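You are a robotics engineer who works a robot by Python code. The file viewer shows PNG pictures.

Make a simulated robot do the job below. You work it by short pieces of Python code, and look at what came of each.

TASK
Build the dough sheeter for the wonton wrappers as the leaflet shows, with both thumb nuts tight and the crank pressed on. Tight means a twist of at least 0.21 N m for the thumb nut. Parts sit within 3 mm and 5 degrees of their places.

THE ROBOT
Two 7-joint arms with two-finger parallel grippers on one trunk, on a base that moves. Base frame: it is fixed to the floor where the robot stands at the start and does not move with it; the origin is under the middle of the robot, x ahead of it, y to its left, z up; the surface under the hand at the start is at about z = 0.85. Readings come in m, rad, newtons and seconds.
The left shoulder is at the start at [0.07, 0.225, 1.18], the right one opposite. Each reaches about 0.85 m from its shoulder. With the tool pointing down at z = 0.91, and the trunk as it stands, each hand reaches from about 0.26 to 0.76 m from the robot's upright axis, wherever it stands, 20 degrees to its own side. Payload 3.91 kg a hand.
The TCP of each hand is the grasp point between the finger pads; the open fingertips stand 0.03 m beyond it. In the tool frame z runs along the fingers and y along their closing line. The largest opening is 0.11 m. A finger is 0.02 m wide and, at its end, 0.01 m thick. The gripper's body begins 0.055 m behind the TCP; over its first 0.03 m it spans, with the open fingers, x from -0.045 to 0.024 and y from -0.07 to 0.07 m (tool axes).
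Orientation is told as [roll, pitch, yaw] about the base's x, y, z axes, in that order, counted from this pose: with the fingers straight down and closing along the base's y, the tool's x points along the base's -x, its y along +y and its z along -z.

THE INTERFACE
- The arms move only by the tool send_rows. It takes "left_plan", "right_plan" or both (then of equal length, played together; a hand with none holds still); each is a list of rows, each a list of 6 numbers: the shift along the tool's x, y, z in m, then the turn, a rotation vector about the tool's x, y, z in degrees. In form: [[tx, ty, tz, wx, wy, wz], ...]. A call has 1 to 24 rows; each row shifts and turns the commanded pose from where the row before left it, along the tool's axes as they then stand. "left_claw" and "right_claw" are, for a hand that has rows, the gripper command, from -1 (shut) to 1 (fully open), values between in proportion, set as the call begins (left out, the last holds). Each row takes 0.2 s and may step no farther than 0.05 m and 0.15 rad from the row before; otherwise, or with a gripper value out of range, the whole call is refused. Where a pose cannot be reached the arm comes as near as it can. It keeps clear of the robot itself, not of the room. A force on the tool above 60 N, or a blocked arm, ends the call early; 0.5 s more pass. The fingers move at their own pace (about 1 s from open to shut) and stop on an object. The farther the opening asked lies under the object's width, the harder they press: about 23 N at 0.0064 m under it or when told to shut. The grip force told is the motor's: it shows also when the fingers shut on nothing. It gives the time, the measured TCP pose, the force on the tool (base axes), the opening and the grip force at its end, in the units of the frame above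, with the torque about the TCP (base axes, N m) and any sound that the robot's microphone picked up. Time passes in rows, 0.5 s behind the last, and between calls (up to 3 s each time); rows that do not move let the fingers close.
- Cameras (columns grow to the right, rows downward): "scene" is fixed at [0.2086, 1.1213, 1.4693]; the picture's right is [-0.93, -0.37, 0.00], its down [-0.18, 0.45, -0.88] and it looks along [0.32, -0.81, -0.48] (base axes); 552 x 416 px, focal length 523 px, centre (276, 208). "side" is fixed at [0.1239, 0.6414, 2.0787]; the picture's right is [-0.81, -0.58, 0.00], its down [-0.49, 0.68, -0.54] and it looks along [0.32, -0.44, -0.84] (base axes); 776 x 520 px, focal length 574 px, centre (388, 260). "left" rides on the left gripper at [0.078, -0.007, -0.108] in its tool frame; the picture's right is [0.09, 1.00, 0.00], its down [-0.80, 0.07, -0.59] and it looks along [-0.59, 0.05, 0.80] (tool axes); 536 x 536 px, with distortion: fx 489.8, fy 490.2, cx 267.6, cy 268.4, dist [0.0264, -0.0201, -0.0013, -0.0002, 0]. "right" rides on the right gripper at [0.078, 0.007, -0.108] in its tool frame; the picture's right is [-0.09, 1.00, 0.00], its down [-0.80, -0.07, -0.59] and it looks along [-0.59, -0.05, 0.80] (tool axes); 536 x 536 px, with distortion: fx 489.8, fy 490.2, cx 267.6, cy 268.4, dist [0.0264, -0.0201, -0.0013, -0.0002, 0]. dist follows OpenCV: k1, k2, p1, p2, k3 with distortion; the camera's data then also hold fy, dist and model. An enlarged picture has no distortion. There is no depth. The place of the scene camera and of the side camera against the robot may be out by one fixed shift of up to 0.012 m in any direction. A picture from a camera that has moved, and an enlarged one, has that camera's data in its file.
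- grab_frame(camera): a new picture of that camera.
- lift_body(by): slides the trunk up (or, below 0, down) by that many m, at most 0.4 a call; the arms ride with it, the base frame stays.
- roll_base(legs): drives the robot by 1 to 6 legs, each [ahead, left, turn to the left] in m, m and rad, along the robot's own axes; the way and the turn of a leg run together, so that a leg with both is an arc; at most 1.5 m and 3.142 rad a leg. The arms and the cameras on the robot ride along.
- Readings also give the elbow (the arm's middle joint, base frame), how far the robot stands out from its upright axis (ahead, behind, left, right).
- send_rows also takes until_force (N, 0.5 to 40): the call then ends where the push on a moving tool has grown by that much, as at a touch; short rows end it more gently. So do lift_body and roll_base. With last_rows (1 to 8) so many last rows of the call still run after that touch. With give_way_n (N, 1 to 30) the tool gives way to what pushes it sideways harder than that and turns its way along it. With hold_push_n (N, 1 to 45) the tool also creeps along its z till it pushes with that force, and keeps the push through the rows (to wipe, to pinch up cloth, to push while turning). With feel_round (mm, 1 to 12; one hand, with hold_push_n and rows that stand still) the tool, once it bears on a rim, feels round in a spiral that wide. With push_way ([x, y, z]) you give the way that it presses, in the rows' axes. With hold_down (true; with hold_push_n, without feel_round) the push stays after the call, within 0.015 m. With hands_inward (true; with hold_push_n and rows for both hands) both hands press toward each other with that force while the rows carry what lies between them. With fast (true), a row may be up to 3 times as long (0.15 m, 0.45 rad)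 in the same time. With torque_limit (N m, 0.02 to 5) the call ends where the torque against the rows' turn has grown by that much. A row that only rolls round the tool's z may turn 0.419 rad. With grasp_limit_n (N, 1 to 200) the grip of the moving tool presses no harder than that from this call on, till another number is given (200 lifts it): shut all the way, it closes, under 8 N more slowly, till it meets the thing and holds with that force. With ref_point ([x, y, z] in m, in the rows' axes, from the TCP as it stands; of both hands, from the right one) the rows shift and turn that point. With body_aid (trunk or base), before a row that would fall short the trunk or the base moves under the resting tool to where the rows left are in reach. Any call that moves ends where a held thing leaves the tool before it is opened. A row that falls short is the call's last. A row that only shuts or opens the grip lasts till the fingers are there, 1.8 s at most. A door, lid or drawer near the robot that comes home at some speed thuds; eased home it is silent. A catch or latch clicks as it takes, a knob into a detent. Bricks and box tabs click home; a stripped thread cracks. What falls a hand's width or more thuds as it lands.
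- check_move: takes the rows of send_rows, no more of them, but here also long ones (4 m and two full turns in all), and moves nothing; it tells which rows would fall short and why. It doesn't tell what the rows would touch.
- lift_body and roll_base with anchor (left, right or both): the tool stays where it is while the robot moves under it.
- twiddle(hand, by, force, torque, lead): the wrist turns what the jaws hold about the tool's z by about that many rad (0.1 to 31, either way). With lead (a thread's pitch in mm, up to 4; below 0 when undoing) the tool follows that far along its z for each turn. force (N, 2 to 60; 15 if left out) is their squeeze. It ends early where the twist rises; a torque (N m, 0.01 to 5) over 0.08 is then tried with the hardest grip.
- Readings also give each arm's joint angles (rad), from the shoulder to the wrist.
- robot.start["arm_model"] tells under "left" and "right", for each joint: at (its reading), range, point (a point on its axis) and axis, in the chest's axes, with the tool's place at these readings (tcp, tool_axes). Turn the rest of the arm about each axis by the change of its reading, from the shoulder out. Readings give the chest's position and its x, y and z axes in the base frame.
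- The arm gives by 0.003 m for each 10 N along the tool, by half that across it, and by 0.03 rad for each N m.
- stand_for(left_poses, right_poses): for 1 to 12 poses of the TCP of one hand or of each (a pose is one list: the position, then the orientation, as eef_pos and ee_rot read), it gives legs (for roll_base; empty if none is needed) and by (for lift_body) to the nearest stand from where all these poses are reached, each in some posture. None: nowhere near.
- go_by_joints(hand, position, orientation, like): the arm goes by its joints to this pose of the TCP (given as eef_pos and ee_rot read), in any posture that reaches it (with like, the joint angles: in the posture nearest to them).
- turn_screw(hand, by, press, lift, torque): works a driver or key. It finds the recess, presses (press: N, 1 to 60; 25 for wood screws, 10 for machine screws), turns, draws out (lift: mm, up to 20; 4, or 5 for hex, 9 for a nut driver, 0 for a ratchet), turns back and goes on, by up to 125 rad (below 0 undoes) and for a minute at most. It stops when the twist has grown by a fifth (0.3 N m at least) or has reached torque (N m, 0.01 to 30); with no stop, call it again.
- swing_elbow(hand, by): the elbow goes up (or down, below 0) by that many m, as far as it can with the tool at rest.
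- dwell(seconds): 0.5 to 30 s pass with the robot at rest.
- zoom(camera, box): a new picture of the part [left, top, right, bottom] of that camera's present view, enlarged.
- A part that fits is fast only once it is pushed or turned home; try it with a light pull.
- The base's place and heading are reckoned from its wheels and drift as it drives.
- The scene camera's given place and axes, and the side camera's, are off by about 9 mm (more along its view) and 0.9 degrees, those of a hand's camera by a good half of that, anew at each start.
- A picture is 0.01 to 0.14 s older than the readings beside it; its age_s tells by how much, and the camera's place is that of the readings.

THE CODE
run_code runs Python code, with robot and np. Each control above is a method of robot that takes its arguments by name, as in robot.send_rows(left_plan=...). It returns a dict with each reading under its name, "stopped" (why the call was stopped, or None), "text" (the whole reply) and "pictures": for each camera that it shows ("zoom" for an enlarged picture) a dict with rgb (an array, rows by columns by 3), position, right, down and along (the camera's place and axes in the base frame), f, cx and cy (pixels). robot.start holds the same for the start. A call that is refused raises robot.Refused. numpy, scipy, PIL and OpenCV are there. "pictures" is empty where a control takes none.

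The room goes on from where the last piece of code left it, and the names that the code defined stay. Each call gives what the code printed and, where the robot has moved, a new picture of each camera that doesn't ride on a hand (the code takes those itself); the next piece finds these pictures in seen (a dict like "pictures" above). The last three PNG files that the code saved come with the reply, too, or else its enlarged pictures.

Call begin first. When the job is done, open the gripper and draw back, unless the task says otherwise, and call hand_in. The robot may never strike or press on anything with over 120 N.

Request:
begin()

```text
The code runs in /workdir/runs/start0.
time: 0.0
left_eef_pos: [0.5359, 0.2589, 1.1769]
left_ee_rot: [-0.001, 0.001, -0.001]
left_force: [0.1, 0.4, 0.3]
left_wrist_torque: [0.03, 0.0, 0.0]
left_grip_width: 0.1098
left_grip_force: 0.1
left_joint angles: [2.571, 0.367, -2.52, 1.316, -1.463, 0.972, 2.114]
left_elbow: [0.2366, 0.3221, 1.4081]
right_eef_pos: [0.4114, -0.1651, 1.1421]
right_ee_rot: [0.001, 0.002, 0.0]
right_force: [0.2, 0.2, 0.0]
right_wrist_torque: [-0.04, -0.01, 0.01]
right_grip_width: 0.11
right_grip_force: 0.1
right_joint angles: [2.599, 0.627, -2.072, 1.946, -1.463, 0.794, 2.721]
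right_elbow: [0.2092, -0.3861, 1.3956]
trunk travel left (down, up): [-0.675, 0.265]
robot x, y, heading: [-0.0001, -0.0005, 0.001]
stands out: [0.587, 0.265, 0.4, 0.462]
chest position: [0.0046, 0.0012, 1.1796]
chest axes: [[1.0, 0.0, -0.0039], [0.0, 1.0, 0.0], [0.0039, 0.0, 1.0]]
at 0 s; pictures: scene, side
```

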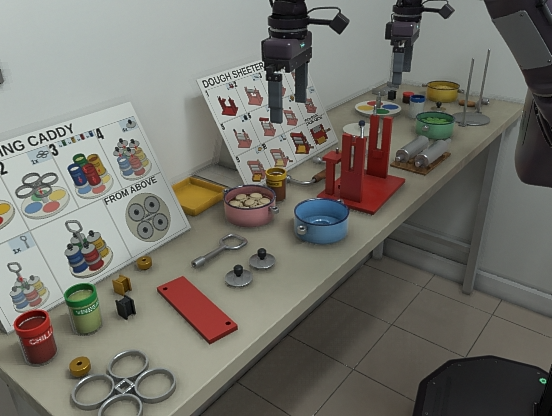

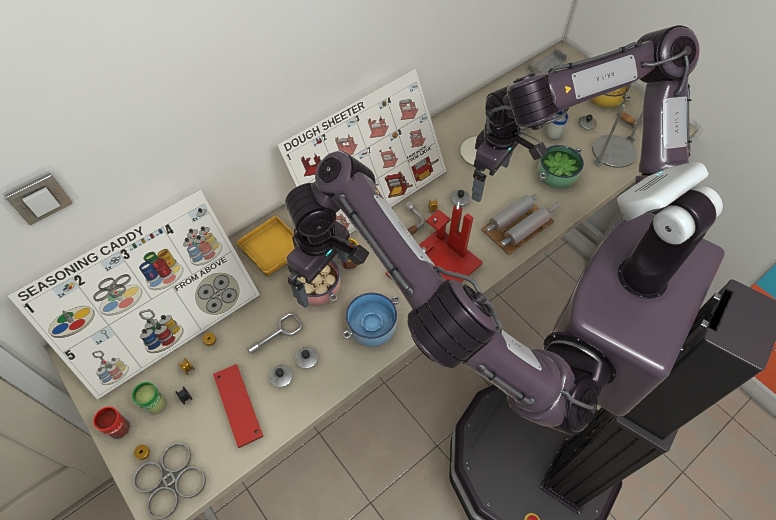

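```python
from PIL import Image
import json
def save(p,name):
    Image.fromarray(np.asarray(p['rgb']).astype(np.uint8)).save(name)
r=robot.zoom(camera='scene',box=[180,40,350,200]); save(r['pictures']['zoom'],'a.png')
print(r['text'])
r=robot.grab_frame(camera='left'); save(r['pictures']['left'],'b.png'); print(r['text'])
r=robot.grab_frame(camera='right'); save(r['pictures']['right'],'c.png')
print({k:v for k,v in r['pictures']['right'].items() if k!='rgb'})
print(robot.start.keys())
print(robot.start['arm_model'])
```

```text
2.60 times; it has an f, cx and cy of its own
taken
{'position': array([ 0.3348, -0.1582,  1.2498]), 'right': array([ 8.760e-02,  9.962e-01, -8.000e-04]), 'down': array([ 0.8013, -0.07  ,  0.5942]), 'along': array([ 0.5918, -0.0527, -0.8044]), 'f': 489.8, 'cx': 267.6, 'cy': 268.4, 'fy': 490.2, 'dist': array([ 0.0264, -0.0201, -0.0013, -0.0002,  0.    ]), 'model': 'radial', 'age_s': 0.03}
dict_keys(['stopped', 'text', 'time', 'left_eef_pos', 'left_ee_rot', 'left_force', 'left_wrist_torque', 'left_grip_width', 'left_grip_force', 'left_joint angles', 'left_elbow', 'right_eef_pos', 'right_ee_rot', 'right_force', 'right_wrist_torque', 'right_grip_width', 'right_grip_force', 'right_joint angles', 'right_elbow', 'trunk travel left (down, up)', 'robot x, y, heading', 'stands out', 'chest position', 'chest axes', 'pictures', 'arm_model'])
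{'left': {'at': [2.57104, 0.36582, -2.52043, 1.31668, -1.46189, 0.9725, 2.1129], 'range': [[-1.15192, 2.96706], [-0.40143, 2.56563], [-2.56563, 2.56563], [0.03491, 2.51327], [-1.46608, 1.46608], [-2.00713, 2.00713], [-3.00197, 3.00197]], 'point': [[0.0654, 0.155, 0.0005], [0.0654, 0.225, 0.0005], [0.1105, 0.2571, 0.0714], [0.2317, 0.3214, 0.2316], [0.4934, 0.2068, 0.2327], [0.5257, 0.2599, 0.1907], [0.5261, 0.2598, 0.1357]], 'axis': [[0.0, -1.0, 0.0], [-0.8437, 0.0, 0.5368], [-0.5013, -0.3578, -0.7879], [0.3349, 0.7594, -0.5579], [-0.2845, -0.4829, -0.8282], [-0.8565, 0.516, -0.0066], [-0.0074, 0.0005, 1.0]], 'slides': [False, False, False, False, False, False, False], 'tcp': [0.5271, 0.2598, 0.0007], 'tool_axes': [[-1.0, 0.0001, -0.0074], [0.0001, 1.0, -0.0005], [0.0074, -0.0005, -1.0]]}, 'right': {'at': [2.5981, 0.62675, -2.07188, 1.94552, -1.46206, 0.79447, 2.72114], 'range': [[-1.15192, 2.96706], [-0.40143, 2.56563], [-2.56563, 2.56563], [0.03491, 2.51327], [-1.46608, 1.46608], [-2.00713, 2.00713], [-3.00197, 3.00197]], 'point': [[0.0654, -0.155, 0.0004], [0.0654, -0.225, 0.0004], [0.1028, -0.2778, 0.063], [0.2037, -0.3868, 0.2128], [0.3524, -0.1429, 0.2063], [0.4016, -0.1648, 0.154], [0.402, -0.1649, 0.099]], 'axis': [[0.0, -1.0, 0.0], [0.858, 0.0, -0.5137], [0.4161, -0.5866, 0.6948], [-0.6077, 0.3891, 0.6923], [0.6348, -0.2858, 0.7179], [0.4084, 0.9128, 0.0022], [0.0066, -0.0005, -1.0]], 'slides': [False, False, False, False, False, False, False], 'tcp': [0.4029, -0.1649, -0.036], 'tool_axes': [[-1.0, 0.0003, -0.0066], [0.0003, 1.0, -0.0005], [0.0066, -0.0005, -1.0]]}}
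at 0 s; pictures: a.png, b.png, c.png
```

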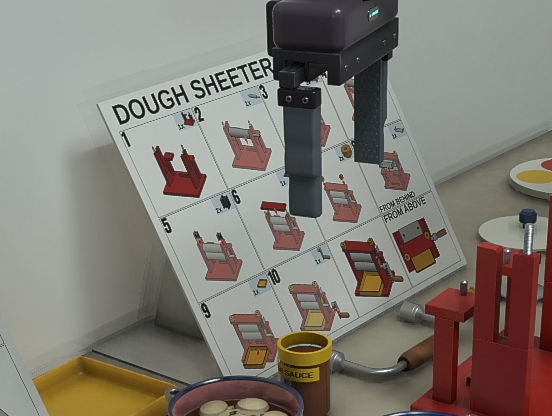

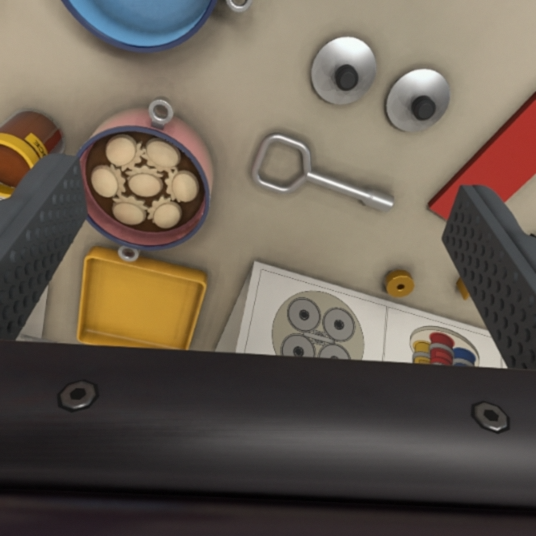

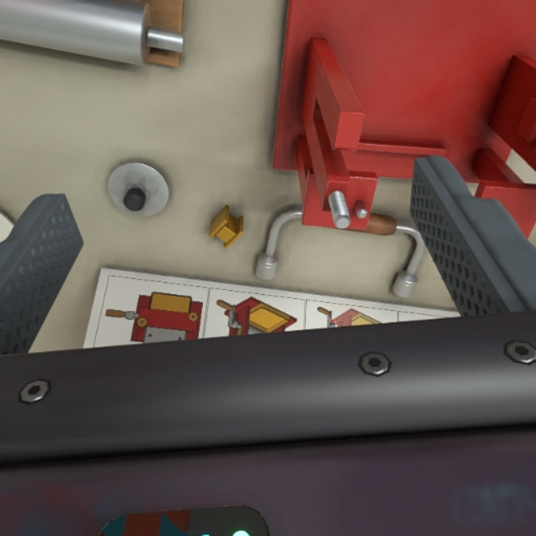

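```python
import cv2
from scipy.spatial.transform import Rotation as Rot
R0=np.diag([-1.,1.,-1.])
def Rm(rpy): return Rot.from_euler('xyz',rpy).as_matrix()@R0
def rpy_of(R): return Rot.from_matrix(R@R0.T).as_euler('xyz')
def ray(p,u,v):
    if 'dist' in p and p.get('dist') is not None:
        K=np.array([[p['f'],0,p['cx']],[0,p.get('fy',p['f']),p['cy']],[0,0,1]])
        x,y=cv2.undistortPoints(np.array([[[u,v]]],float),K,np.array(p['dist'],float))[0,0]
    else:
        x=(u-p['cx'])/p['f'];y=(v-p['cy'])/p['f']
    d=np.array(p['along'])+x*np.array(p['right'])+y*np.array(p['down'])
    return np.array(p['position']),d/np.linalg.norm(d)
def onz(p,u,v,z):
    o,d=ray(p,u,v); return o+d*(z-o[2])/d[2]
def proj(p,X):
    X=np.array(X,float)-np.array(p['position'])
    c=np.array([X@p['right'],X@p['down'],X@p['along']])
    if 'dist' in p and p.get('dist') is not None:
        K=np.array([[p['f'],0,p['cx']],[0,p.get('fy',p['f']),p['cy']],[0,0,1]])
        return cv2.projectPoints(c[None],np.zeros(3),np.zeros(3),K,np.array(p['dist'],float))[0][0,0]
    return np.array([p['cx']+p['f']*c[0]/c[2],p['cy']+p['f']*c[1]/c[2]])
def tri(*obs):
    A=np.zeros((3,3));b=np.zeros(3);rs=[]
    for p,u,v in obs:
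        o,d=ray(p,u,v);M=np.eye(3)-np.outer(d,d);A+=M;b+=M@o;rs.append((o,M))
    X=np.linalg.solve(A,b)
    return X,[float(np.linalg.norm(M@(X-o))) for o,M in rs]
np.set_printoptions(precision=4,suppress=True,linewidth=160)
S0=robot.start['pictures']
for n,(a,b) in dict(leafBL=((247,190),(330,243)),leafTL=((196,78),(278,146)),stud=((362,127),(460,204))).items():
    print(n,tri((S0['scene'],*a),(S0['side'],*b)))
for n,uv in dict(leafBR=(446,172),frame=(455,245),roll=(520,222),tray=(270,245),plate=(237,405),nut1=(209,339),nut2=(142,452),blk=(184,396),blkY=(186,366),blkY2=(433,205),sauce=(352,268)).items():
    print(n,onz(S0['side'],*uv,0.85))
r=robot.zoom(camera='side',box=[270,60,470,260]); save(r['pictures']['zoom'],'a.png')
r=robot.zoom(camera='side',box=[380,170,580,300]); save(r['pictures']['zoom'],'b.png')
r=robot.zoom(camera='side',box=[80,290,330,500]); save(r['pictures']['zoom'],'c.png')
```

```text
leafBL (array([0.7216, 0.0502, 0.8692]), [0.0061148444739432175, 0.006114844473942969])
leafTL (array([0.8468, 0.0449, 1.1406]), [0.004019027351563366, 0.004019027351563396])
stud (array([ 0.48  , -0.1552,  0.9987]), [0.0014031041102219122, 0.0014031041102218346])
leafBR [ 0.6233 -0.34    0.85  ]
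frame [ 0.4702 -0.1422  0.85  ]
roll [ 0.3686 -0.3059  0.85  ]
tray [0.8605 0.1366 0.85  ]
plate [0.6341 0.4965 0.85  ]
nut1 [0.7977 0.4191 0.85  ]
nut2 [0.7259 0.6859 0.85  ]
blk [0.7436 0.5497 0.85  ]
blkY [0.792  0.4976 0.85  ]
blkY2 [ 0.5885 -0.2193  0.85  ]
sauce [0.6447 0.0688 0.85  ]
at 0 s; pictures: a.png, b.png, c.png
```

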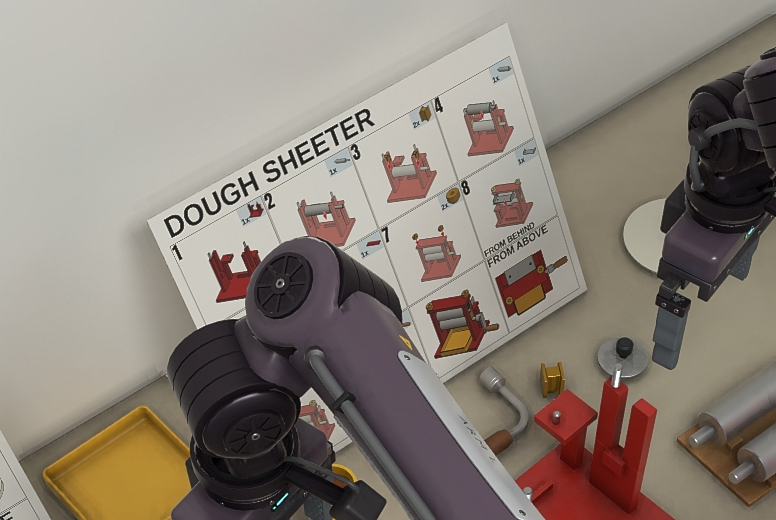

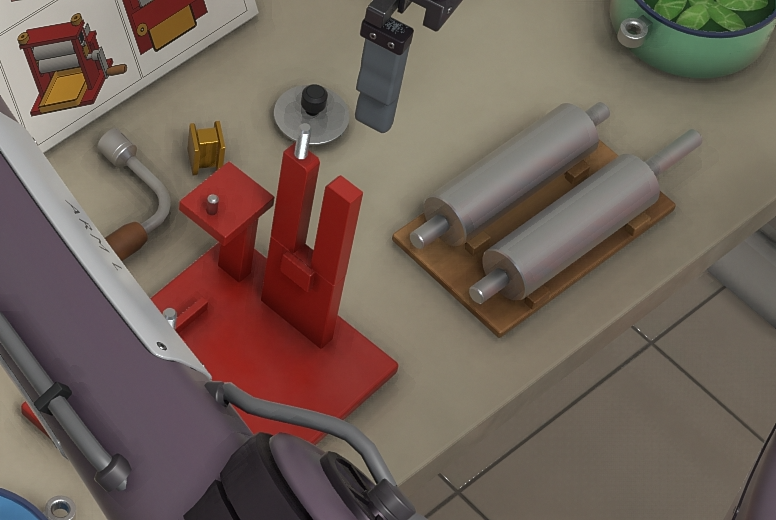

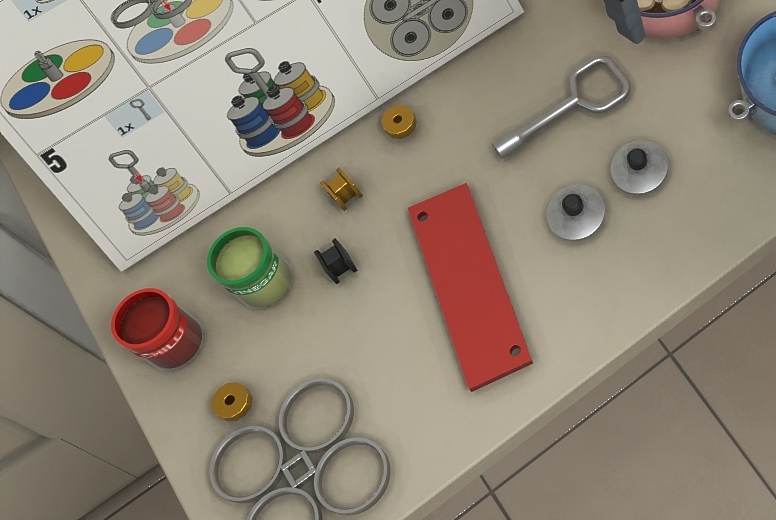

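```python
ST={'r':robot.start}
def upd(r):
    if 'left_eef_pos' in r: ST['r']=r
    return r
def pose(h):
    r=ST['r']; return np.array(r[h+'_eef_pos'],float),Rm(r[h+'_ee_rot'])
def rows_to(p0,Ra,p1,Rb,step=0.04,ang=0.13,nmin=1):
    rv=Rot.from_matrix(Ra.T@Rb).as_rotvec()
    n=max(nmin,int(np.ceil(np.linalg.norm(p1-p0)/step-1e-9)),int(np.ceil(np.linalg.norm(rv)/ang-1e-9)))
    rows=[];Rc=Ra.copy();dR=Rot.from_rotvec(rv/n).as_matrix()
    for i in range(n):
        t=Rc.T@((p1-p0)/n); rows.append([*map(float,t),*map(float,np.degrees(rv/n))]); Rc=Rc@dR
    return rows
def rep(h,r=None):
    r=r or ST['r']
    print(h,'pos',np.array(r[h+'_eef_pos']),'rpy',np.degrees(r[h+'_ee_rot']).round(1),'F',r[h+'_force'],'T',r[h+'_wrist_torque'],'w',r[h+'_grip_width'],'gf',r[h+'_grip_force'],'stop',r.get('stopped'),'t',r.get('time'), {k:v for k,v in r.items() if 'sound' in k or 'heard' in k})
def go(h,p=None,R=None,claw=None,step=0.04,ang=0.13,nmin=1,quiet=False,**kw):
    p0,Ra=pose(h)
    p=p0 if p is None else np.array(p,float)
    R=Ra if R is None else (np.array(R) if np.array(R).shape==(3,3) else Rm(np.radians(R)))
    rows=rows_to(p0,Ra,p,R,step,ang,nmin)
    while rows:
        a={h+'_plan':rows[:24]}; rows=rows[24:]
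        if claw is not None: a[h+'_claw']=claw
        r=upd(robot.send_rows(**a,**kw))
        if r['stopped']: break
    if not quiet or r['stopped']: rep(h,r)
    return r
def chk(h,p,R=None):
    p0,Ra=pose(h)
    R=Ra if R is None else (np.array(R) if np.array(R).shape==(3,3) else Rm(np.radians(R)))
    rows=rows_to(p0,Ra,np.array(p,float),R,0.08,0.3)
    r=robot.check_move(**{h+'_plan':rows}); print(r['text']); return r
def cam(c,name=None,flip=False):
    p=robot.grab_frame(camera=c)['pictures'][c]
    if name:
        a=np.asarray(p['rgb']).astype(np.uint8)
        Image.fromarray(a[::-1,::-1] if flip else a).save(name)
    return p
def zoom(c,box,name=None,flip=False):
    p=robot.zoom(camera=c,box=[int(b) for b in box])['pictures']['zoom']
    if name:
        a=np.asarray(p['rgb']).astype(np.uint8)
        Image.fromarray(a[::-1,::-1] if flip else a).save(name)
    return p
chk('right',[0.53,-0.13,1.16],[0,-42,-10])
r=go('right',[0.53,-0.13,1.16],[0,-42,-10])
print(r['text'])
p=cam('right','a.png',True)
```

```text
right hand would fall short: row 3 (row 3: joint 5, 7 at its end (1 is at the shoulder); short by 0.02 m and 0.122 rad; another posture of the arm reaches the last pose; with body_aid the robot looks for a place from which the rows are in reach)
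right pos [ 0.5122 -0.1353  1.1558] rpy [ -0.9 -35.   -7.5] F [0.0, 0.1, 0.0] T [0.0, 0.02, -0.04] w 0.11 gf 0.1 stop None t 1.7 {}
time: 1.7
left_eef_pos: [0.5345, 0.2612, 1.1766]
left_ee_rot: [-0.003, 0.001, -0.001]
left_force: [0.2, -0.3, 0.2]
left_wrist_torque: [0.01, -0.02, -0.01]
left_grip_width: 0.1098
left_grip_force: 0.0
left_joint angles: [2.571, 0.37, -2.517, 1.321, -1.461, 0.969, 2.117]
left_elbow: [0.2372, 0.3215, 1.4136]
right_eef_pos: [0.5122, -0.1353, 1.1558]
right_ee_rot: [-0.016, -0.611, -0.131]
right_force: [0.0, 0.1, 0.0]
right_wrist_torque: [0.0, 0.02, -0.04]
right_grip_width: 0.11
right_grip_force: 0.1
right_joint angles: [2.388, 0.599, -1.836, 1.965, -1.459, 0.084, 3.025]
right_elbow: [0.2531, -0.3787, 1.364]
right hand out of reach, approached as far as the arm can: row 6 (row 6: joint 5, 7 at its end (1 is at the shoulder); short by 0.019 m and 0.14 rad)
right joints allow a turn about the tool's z of: [0.0, -6.109]
trunk travel left (down, up): [-0.675, 0.265]
robot x, y, heading: [-0.0001, -0.0005, 0.001]
stands out: [0.586, 0.265, 0.401, 0.447]
chest position: [0.0045, -0.0002, 1.1814]
chest axes: [[1.0, -0.0001, -0.0033], [0.0001, 1.0, -0.0004], [0.0033, 0.0004, 1.0]]
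at 2 s; pictures: scene, side, a.png
```

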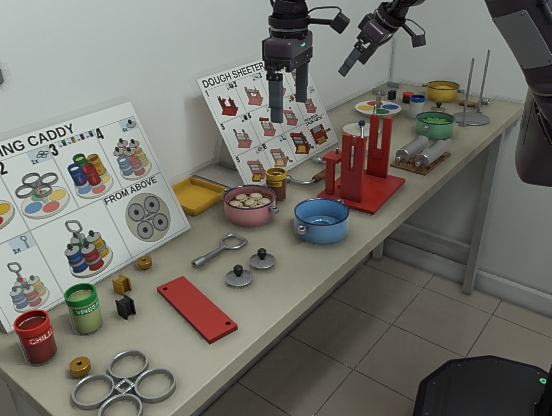

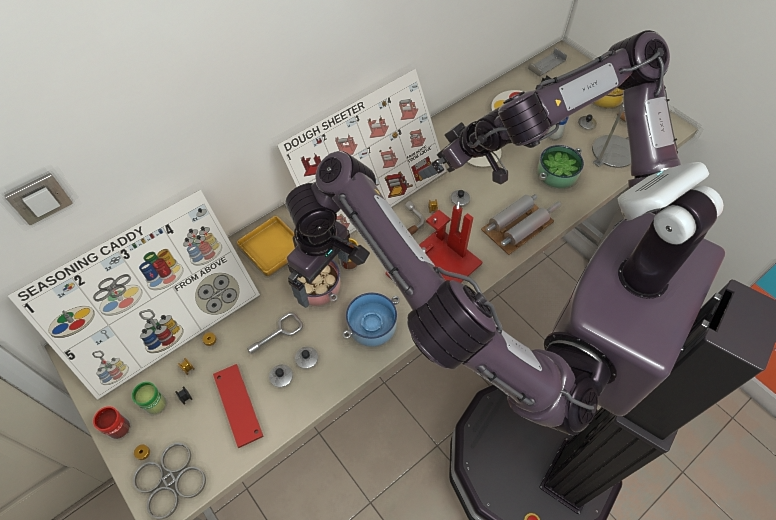

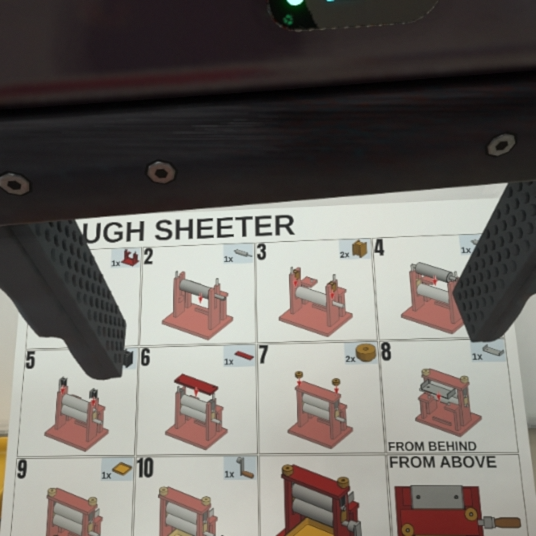

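```python
def fz(c,box,name):
    l,t,r_,b=box
    return zoom(c,[536-r_,536-b,536-l,536-t],name,True)
fz('right',[135,235,265,365],'a.png')
fz('right',[255,230,385,360],'b.png')
fz('right',[370,230,500,360],'c.png')
```

```text
at 2 s; pictures: a.png, b.png, c.png
```

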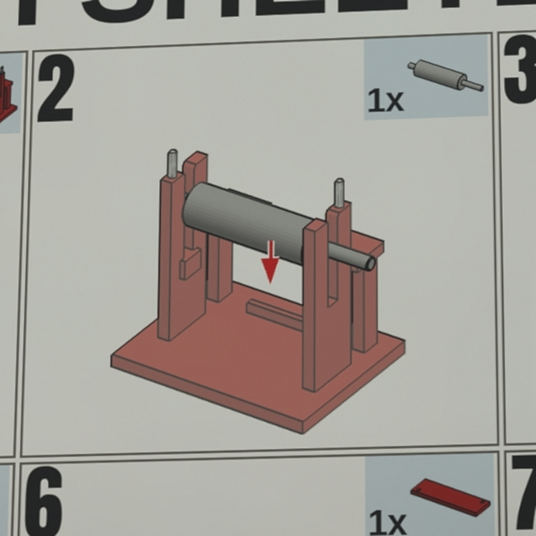

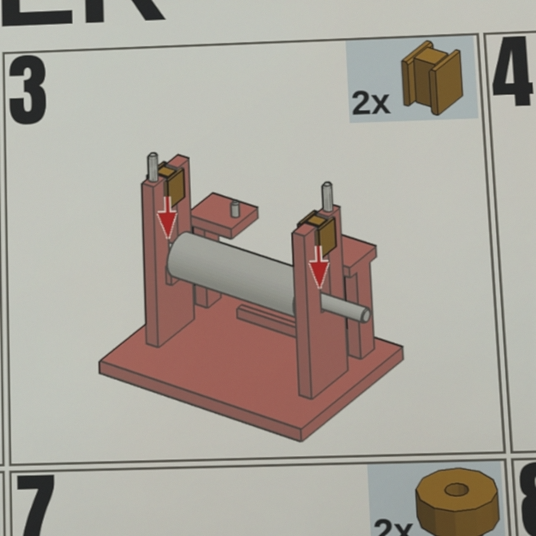

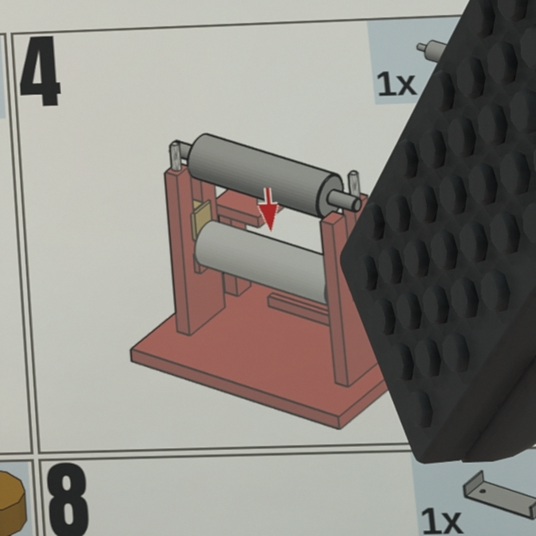

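```python
fz('right',[15,335,145,465],'a.png')
fz('right',[135,335,265,465],'b.png')
fz('right',[255,335,385,465],'c.png')
```

```text
at 2 s; pictures: a.png, b.png, c.png
```

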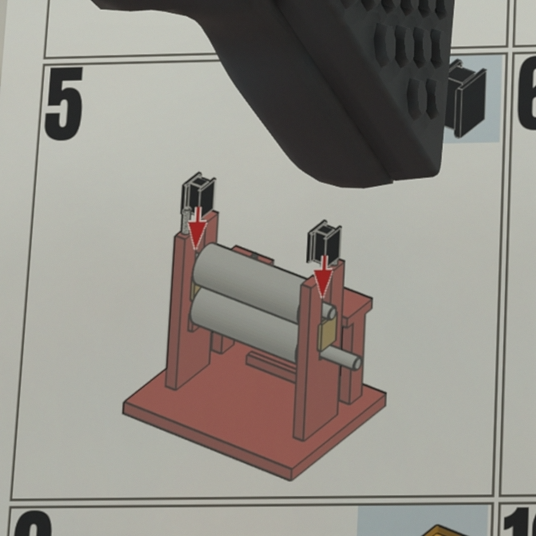

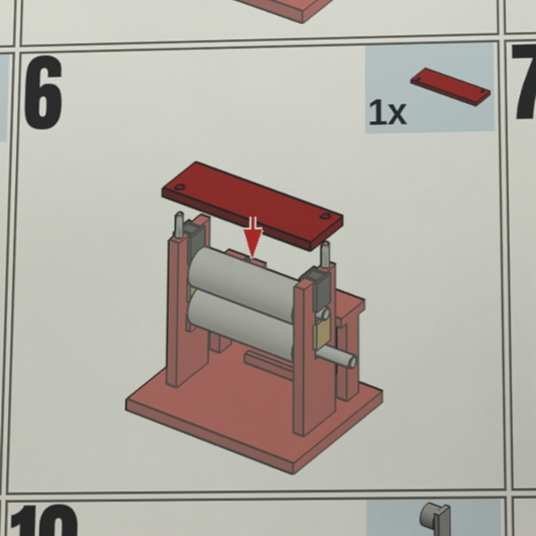

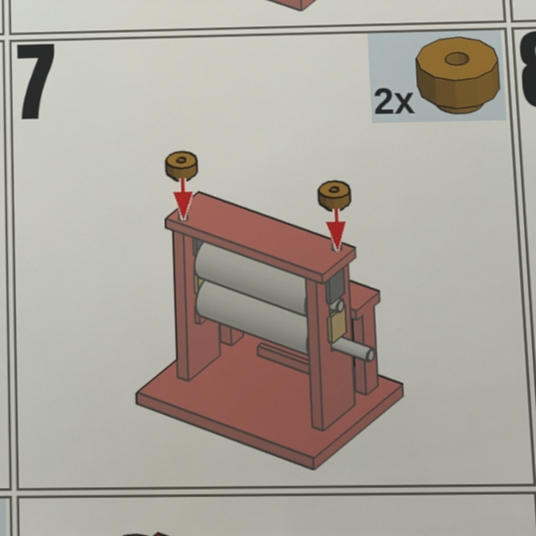

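```python
fz('right',[380,330,520,470],'a.png')
r=go('right',[0.50,-0.135,1.12],[0,-22,-5])
p=cam('right','b.png',True)
```

```text
right pos [ 0.5006 -0.1341  1.1195] rpy [  0.3 -22.   -4.9] F [0.4, -0.6, 0.0] T [-0.01, -0.03, -0.02] w 0.11 gf 0.0 stop None t 3.0 {}
at 3 s; pictures: scene, side, a.png, b.png
```

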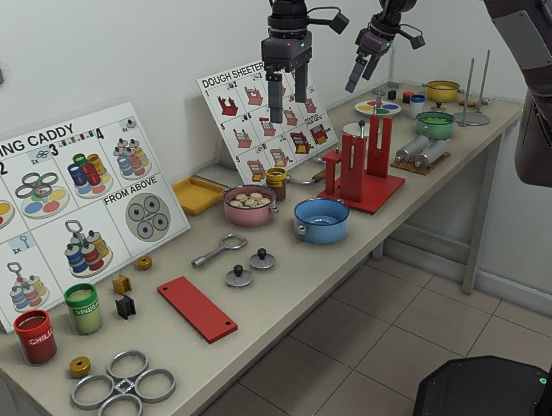

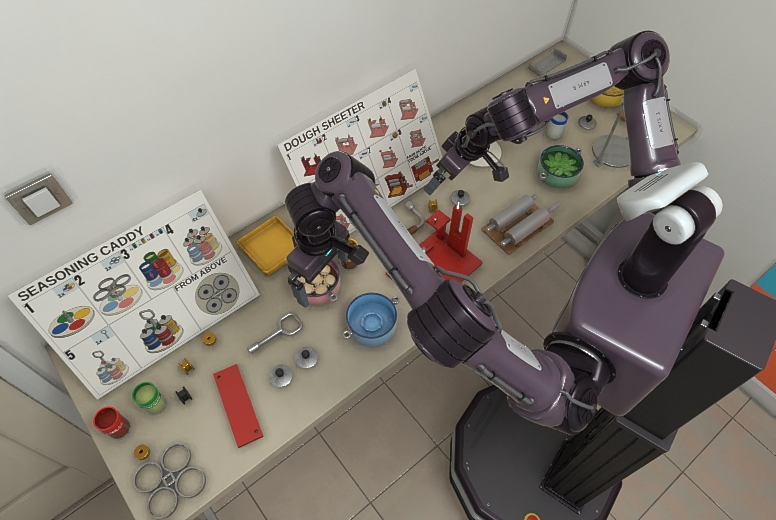

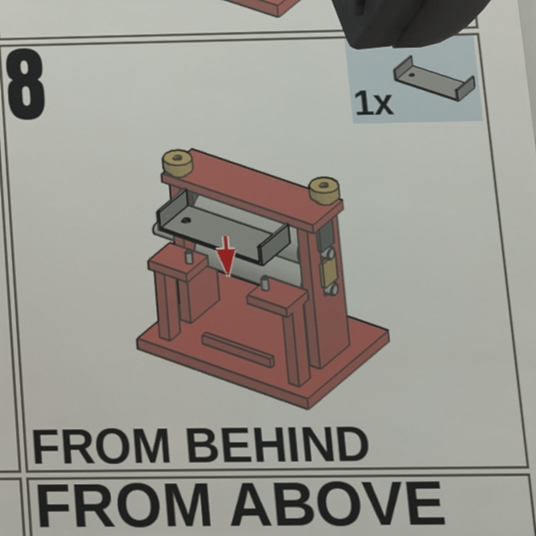

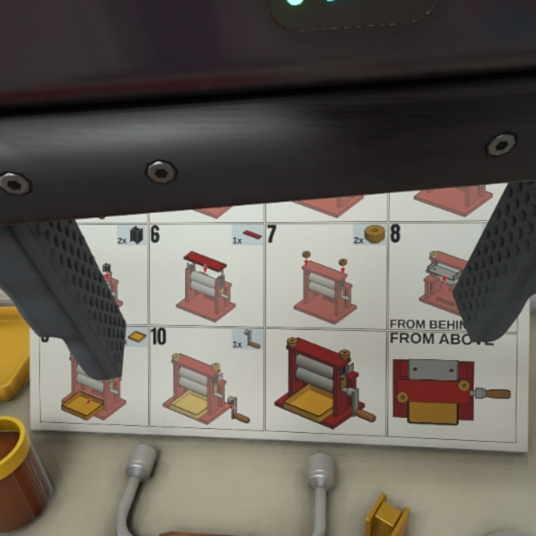

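```python
fz('right',[145,320,270,445],'a.png')
fz('right',[265,320,390,445],'b.png')
fz('right',[385,320,525,460],'c.png')
```

```text
at 3 s; pictures: a.png, b.png, c.png
```

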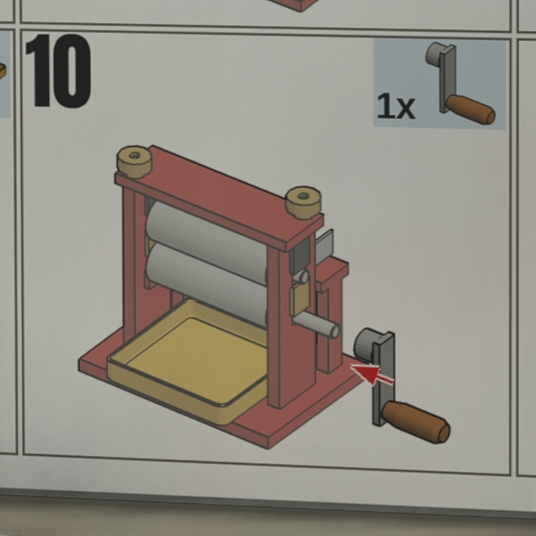

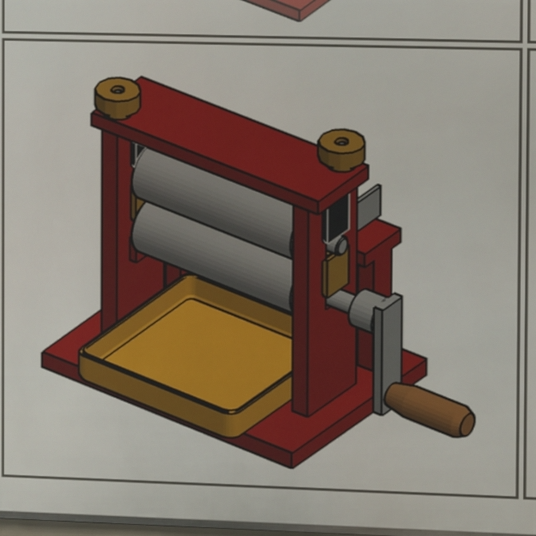

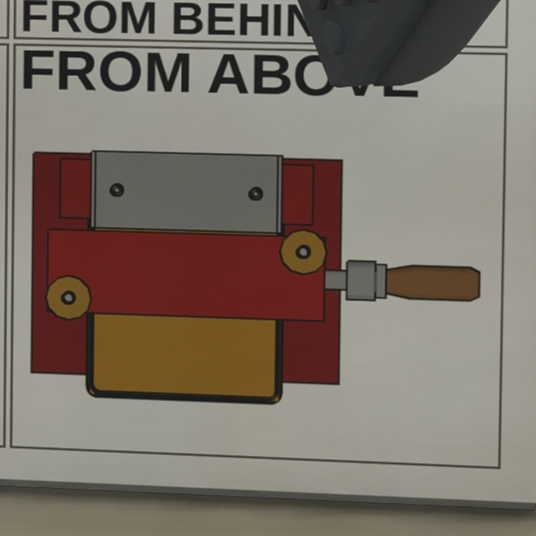

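```python
fz('right',[30,320,155,445],'a.png')
zoom('side',[470,30,710,190],'b.png')
zoom('scene',[340,50,520,185],'c.png')
```

```text
at 3 s; pictures: a.png, b.png, c.png
```

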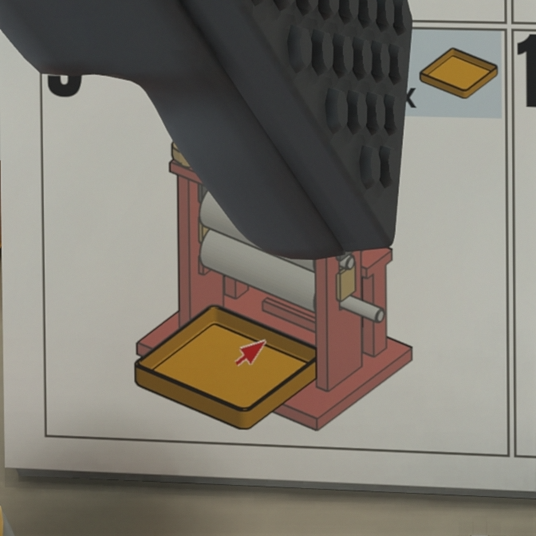

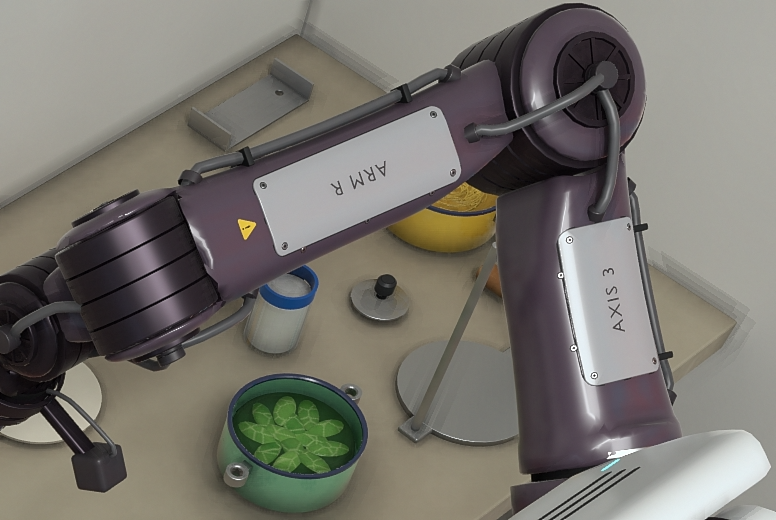

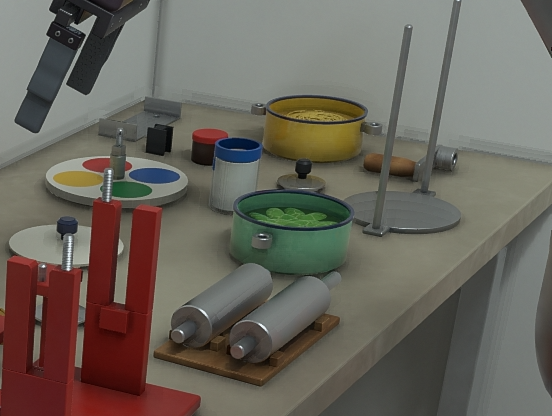

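```python
sd=S0['side']
for n,uv in dict(e1=(217,510),e2=(480,302),e3=(697,130),bk1=(566,41),bk2=(45,345),shelf=(547,62),crank=(622,118),rollA1=(489,230),rollA2=(535,199),rollB1=(503,243),rollB2=(560,206)).items():
    print(n,onz(sd,*uv,0.85))
r=go('right',[0.44,-0.11,1.12],[0,12,0])
p=cam('right','a.png',True)
```

```text
e1 [0.5174 0.6758 0.85  ]
e2 [ 0.3317 -0.0348  0.85  ]
e3 [ 0.1025 -0.9156  0.85  ]
bk1 [ 0.6071 -1.0706  0.85  ]
bk2 [1.0972 0.6518 0.85  ]
shelf [ 0.6095 -0.9353  0.85  ]
crank [ 0.305  -0.8332  0.85  ]
rollA1 [ 0.4226 -0.2351  0.85  ]
rollA2 [ 0.3728 -0.3991  0.85  ]
rollB1 [ 0.372  -0.2201  0.85  ]
rollB2 [ 0.3062 -0.4168  0.85  ]
right pos [ 0.4391 -0.1099  1.1207] rpy [-0.1 12.3 -0.2] F [-0.4, 0.5, 0.2] T [-0.03, -0.04, -0.02] w 0.11 gf 0.0 stop None t 5.0 {}
at 5 s; pictures: scene, side, a.png
```

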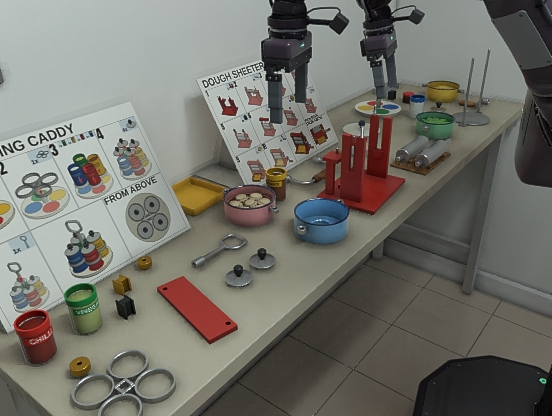

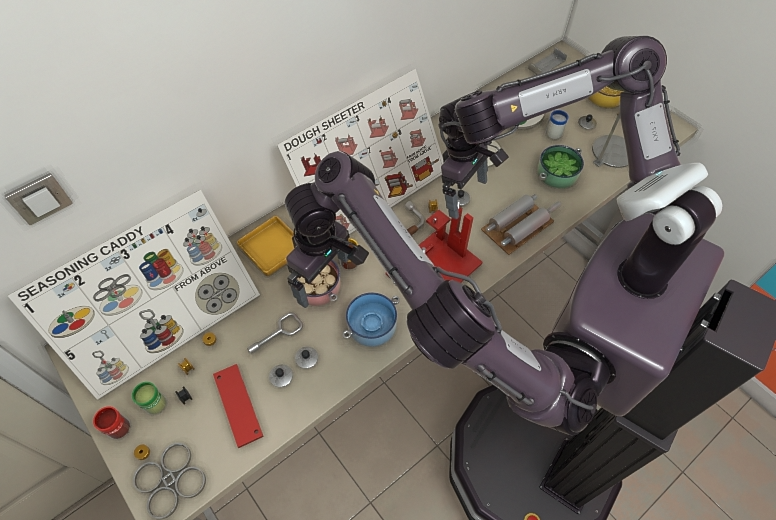

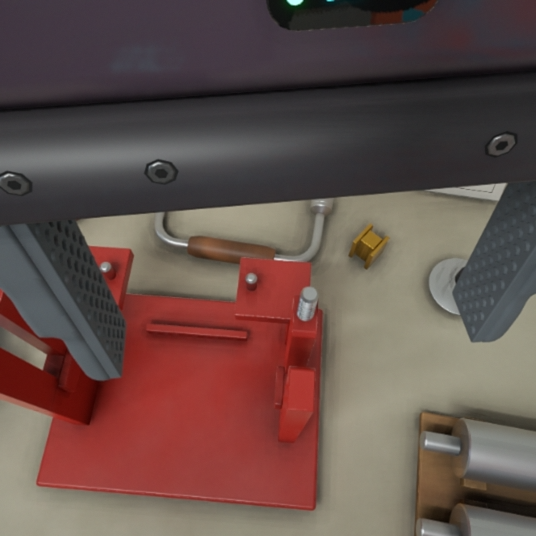

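```python
import pickle
def camT(p,h):
    P,R=pose(h)
    C=np.column_stack([p['right'],p['down'],p['along']])
    return R.T@C, R.T@(np.array(p['position'])-P)
print(camT(p,'right'))
NOM={'right':camT(p,'right')}
pl=cam('left'); NOM['left']=camT(pl,'left'); print(NOM['left'])
def lookpos(h,X,rpy,d,px=(268,150)):
    R=Rm(np.radians(rpy)) if np.array(rpy).shape==(3,) else np.array(rpy)
    C,t=NOM[h]
    v=np.array([(px[0]-267.6)/490,(px[1]-268.4)/490,1]);v/=np.linalg.norm(v)
    return np.array(X)-R@(t+C@v*d)
CAL={'right':[],'left':[]}
def snap(h,name=None):
    p=cam(h,name,True); p['tcp']=pose(h); CAL[h].append(p); return p
snap('right')
for rpy,X,d in [([0,-20,0],[0.70,-0.15,0.95],0.42),([0,-15,25],[0.70,-0.15,0.95],0.42),([20,-15,0],[0.70,-0.15,0.95],0.42),([-20,-15,10],[0.70,-0.15,0.95],0.45),([0,-25,-10],[0.70,-0.15,0.95],0.5),([-25,-10,50],[0.70,-0.15,0.95],0.42),([25,-15,-10],[0.70,-0.15,0.95],0.42)]:
    P=lookpos('right',X,rpy,d); print(rpy,P); chk('right',P,rpy)
```

```text
(array([[-0.0866, -0.8021, -0.5909],
       [ 0.9962, -0.0691, -0.0522],
       [ 0.0011, -0.5932,  0.805 ]]), array([ 0.078 ,  0.0067, -0.108 ]))
(array([[ 0.0877, -0.8005, -0.5929],
       [ 0.9961,  0.0699,  0.0529],
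       [-0.001 , -0.5951,  0.8037]]), array([ 0.0775, -0.0094, -0.1078]))
[0, -20, 0] [ 0.5254 -0.1425  1.1836]
every row is in reach
[0, -15, 25] [ 0.5577 -0.2081  1.1979]
every row is in reach
[20, -15, 0] [ 0.5501 -0.2385  1.1841]
every row is in reach
[-20, -15, 10] [ 0.5165 -0.0677  1.2009]
every row is in reach
[0, -25, -10] [ 0.4522 -0.096   1.2213]
right hand would fall short: row 3 (row 3: joint 5, 7 at its end (1 is at the shoulder); short by 0.01 m and 0.07 rad; the last pose is in reach with the trunk moved by -0.05 m; with body_aid the robot looks for a place from which the rows are in reach)
[-25, -10, 50] [ 0.5232 -0.1665  1.1815]
every row is in reach
[25, -15, -10] [ 0.5353 -0.2339  1.1757]
every row is in reach
at 5 s; pictures: scene, side
```

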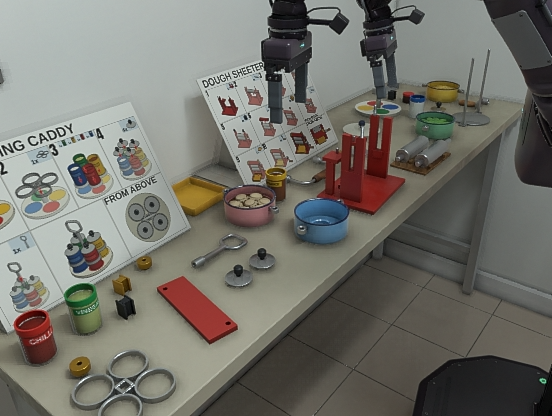

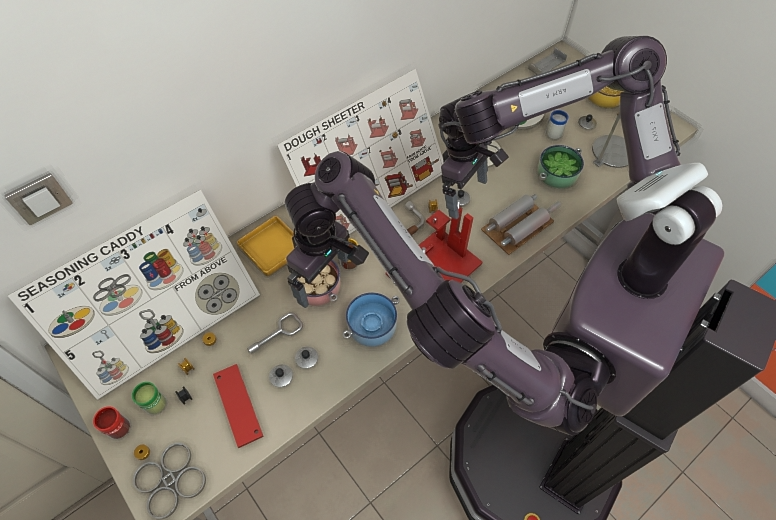

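```python
for i in range(4):
    r=upd(robot.dwell(seconds=0.5))
    g=robot.grab_frame(camera='left'); pl=g['pictures']['left']; pr=cam('right')
    print(r['left_eef_pos'],r['left_ee_rot'],pl['position'],camT(pl,'left')[1],'|',r['right_eef_pos'],r['right_ee_rot'],pr['position'],camT(pr,'right')[1])
print(g.keys()); print(r.keys())
```

```text
[0.5365, 0.2609, 1.1752] [-0.003, 0.003, -0.001] [0.4592 0.252  1.2833] [ 0.0776 -0.0093 -0.1078] | [0.4393, -0.11, 1.1207] [-0.001, 0.215, -0.006] [ 0.3861 -0.1031  1.2428] [ 0.0781  0.0065 -0.1079]
[0.5365, 0.2609, 1.1753] [-0.003, 0.003, -0.001] [0.4592 0.2519 1.2833] [ 0.0776 -0.0094 -0.1077] | [0.4393, -0.1101, 1.1207] [-0.001, 0.215, -0.006] [ 0.3861 -0.1031  1.2429] [ 0.0781  0.0066 -0.108 ]
[0.5365, 0.2609, 1.1753] [-0.003, 0.003, -0.001] [0.4592 0.2519 1.2833] [ 0.0776 -0.0094 -0.1077] | [0.4393, -0.1101, 1.1207] [-0.001, 0.215, -0.006] [ 0.3861 -0.1031  1.2429] [ 0.0781  0.0066 -0.108 ]
[0.5365, 0.2609, 1.1753] [-0.003, 0.003, -0.001] [0.4592 0.252  1.2833] [ 0.0776 -0.0093 -0.1077] | [0.4393, -0.1101, 1.1207] [-0.001, 0.215, -0.006] [ 0.3861 -0.1031  1.2429] [ 0.0781  0.0066 -0.108 ]
dict_keys(['stopped', 'text', 'taken', 'pictures'])
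dict_keys(['stopped', 'text', 'time', 'left_eef_pos', 'left_ee_rot', 'left_force', 'left_mean force', 'left_wrist_torque', 'left_grip_width', 'left_grip_force', 'left_joint angles', 'left_elbow', 'right_eef_pos', 'right_ee_rot', 'right_force', 'right_mean force', 'right_wrist_torque', 'right_grip_width', 'right_grip_force', 'right_joint angles', 'right_elbow', 'trunk travel left (down, up)', 'robot x, y, heading', 'stands out', 'chest position', 'chest axes', 'pictures'])
at 7 s; pictures: scene, side
```

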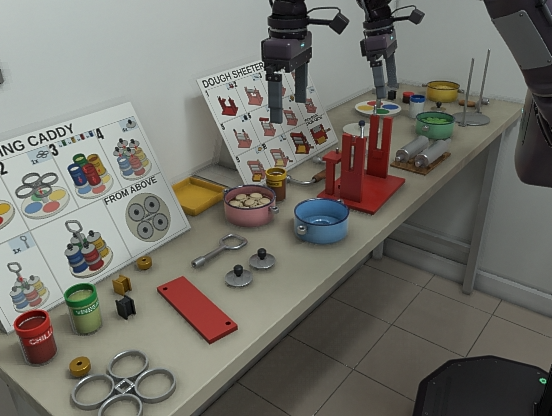

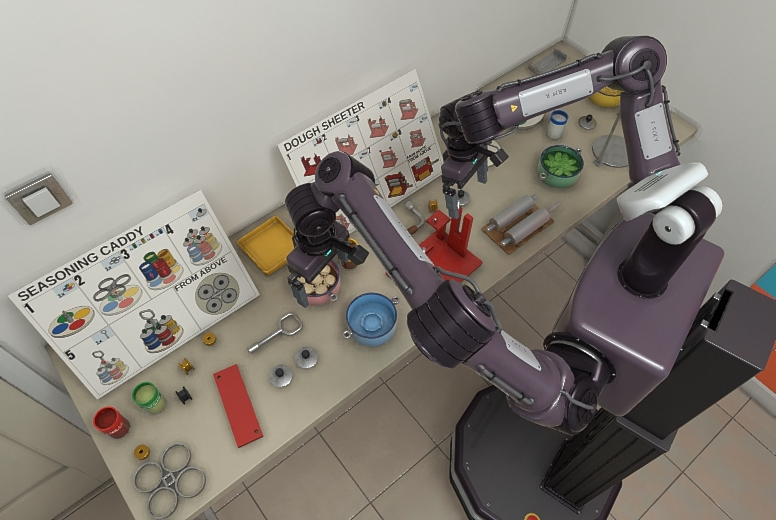

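```python
def settle(): upd(robot.dwell(seconds=0.5))
for rpy,X,d in [([0,-20,0],[0.70,-0.15,0.95],0.42),([0,-15,25],[0.70,-0.15,0.95],0.42),([20,-15,0],[0.70,-0.15,0.95],0.42),([25,-15,-10],[0.70,-0.15,0.95],0.40),([-20,-15,10],[0.70,-0.15,0.95],0.45),([-25,-10,50],[0.70,-0.15,0.95],0.42),([-25,0,80],[0.70,-0.15,0.95],0.42),([0,-25,5],[0.72,-0.15,0.98],0.5),([0,-25,5],[0.72,-0.15,0.98],0.33)]:
    P=lookpos('right',X,rpy,d); go('right',P,rpy); settle(); p=snap('right'); pl=cam('left'); print('   ',camT(p,'right')[1],camT(pl,'left')[1],pl['position'],ST['r']['left_eef_pos'])
def sheet(ps,name,n=3,sz=356):
    ims=[cv2.resize(np.asarray(p['rgb']).astype(np.uint8)[::-1,::-1],(sz,sz),interpolation=cv2.INTER_AREA) for p in ps]
    while len(ims)%n: ims.append(np.zeros_like(ims[0]))
    Image.fromarray(np.vstack([np.hstack(ims[i:i+n]) for i in range(0,len(ims),n)])).save(name)
sheet(CAL['right'][1:],'a.png')
```

```text
right pos [ 0.5252 -0.1436  1.184 ] rpy [  0.2 -20.1   0.1] F [0.8, 0.5, 0.8] T [0.05, -0.01, -0.02] w 0.11 gf 0.0 stop None t 8.5 {}
    [ 0.0787  0.0066 -0.108 ] [ 0.0775 -0.0092 -0.1079] [0.4592 0.2515 1.2834] [0.5364, 0.2605, 1.1753]
right pos [ 0.5566 -0.2078  1.1991] rpy [ -0.3 -15.1  25.4] F [0.1, 0.4, -0.2] T [-0.02, 0.02, -0.01] w 0.11 gf 0.0 stop None t 10.3 {}
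    [ 0.0793  0.0072 -0.1085] [ 0.0776 -0.0092 -0.1078] [0.4593 0.2513 1.2834] [0.5366, 0.2603, 1.1754]
right pos [ 0.5493 -0.24    1.1828] rpy [ 20.1 -14.9   0. ] F [-0.4, -0.6, -0.4] T [0.0, -0.03, -0.04] w 0.11 gf 0.1 stop None t 12.1 {}
    [ 0.0786  0.0054 -0.109 ] [ 0.0759 -0.0063 -0.1066] [0.4603 0.2518 1.2826] [0.5359, 0.2579, 1.1758]
right pos [ 0.5474 -0.2296  1.1589] rpy [ 25.1 -15.  -10.2] F [0.2, 0.8, -0.3] T [0.0, 0.02, -0.01] w 0.11 gf 0.2 stop None t 13.5 {}
    [ 0.0775  0.0079 -0.1115] [ 0.076  -0.0063 -0.1066] [0.4603 0.2519 1.2826] [0.536, 0.258, 1.1758]
right pos [ 0.5173 -0.0618  1.2029] rpy [-20.1 -14.8  10.2] F [-0.8, 0.4, 0.3] T [-0.04, 0.0, 0.03] w 0.11 gf 0.0 stop None t 16.2 {}
    [ 0.079   0.006  -0.1088] [ 0.0771 -0.0071 -0.1073] [0.4586 0.2549 1.2838] [0.5354, 0.2616, 1.1762]
right pos [ 0.5209 -0.1688  1.1801] rpy [-24.6 -10.1  50.1] F [0.0, -0.2, 0.4] T [-0.02, 0.0, -0.01] w 0.11 gf 0.0 stop None t 18.3 {}
    [ 0.0775  0.0067 -0.1085] [ 0.0756 -0.007  -0.1072] [0.4607 0.2539 1.2839] [0.536, 0.2607, 1.1765]
right pos [ 0.5633 -0.2126  1.2024] rpy [-25.    0.1  80.1] F [-0.3, 0.1, -0.8] T [-0.02, 0.01, 0.0] w 0.11 gf 0.1 stop None t 20.3 {}
    [ 0.0781  0.0073 -0.1096] [ 0.0755 -0.007  -0.1072] [0.461  0.2537 1.2839] [0.5362, 0.2605, 1.1765]
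right pos [ 0.4661 -0.1616  1.2499] rpy [ -0.2 -25.    5.1] F [0.4, 0.4, -0.6] T [-0.02, 0.01, -0.02] w 0.11 gf 0.1 stop None t 23.4 {}
    [ 0.078   0.0075 -0.1094] [ 0.0755 -0.007  -0.1072] [0.4606 0.2537 1.284 ] [0.5358, 0.2605, 1.1766]
right pos [ 0.5914 -0.1572  1.1362] rpy [ -0.1 -25.2   5.1] F [-0.9, -0.7, 0.1] T [0.03, 0.0, 0.01] w 0.11 gf 0.0 stop None t 26.0 {}
    [ 0.0764  0.0063 -0.1087] [ 0.0755 -0.007  -0.1073] [0.4609 0.2539 1.284 ] [0.5361, 0.2607, 1.1765]
at 26 s; pictures: scene, side, a.png
```

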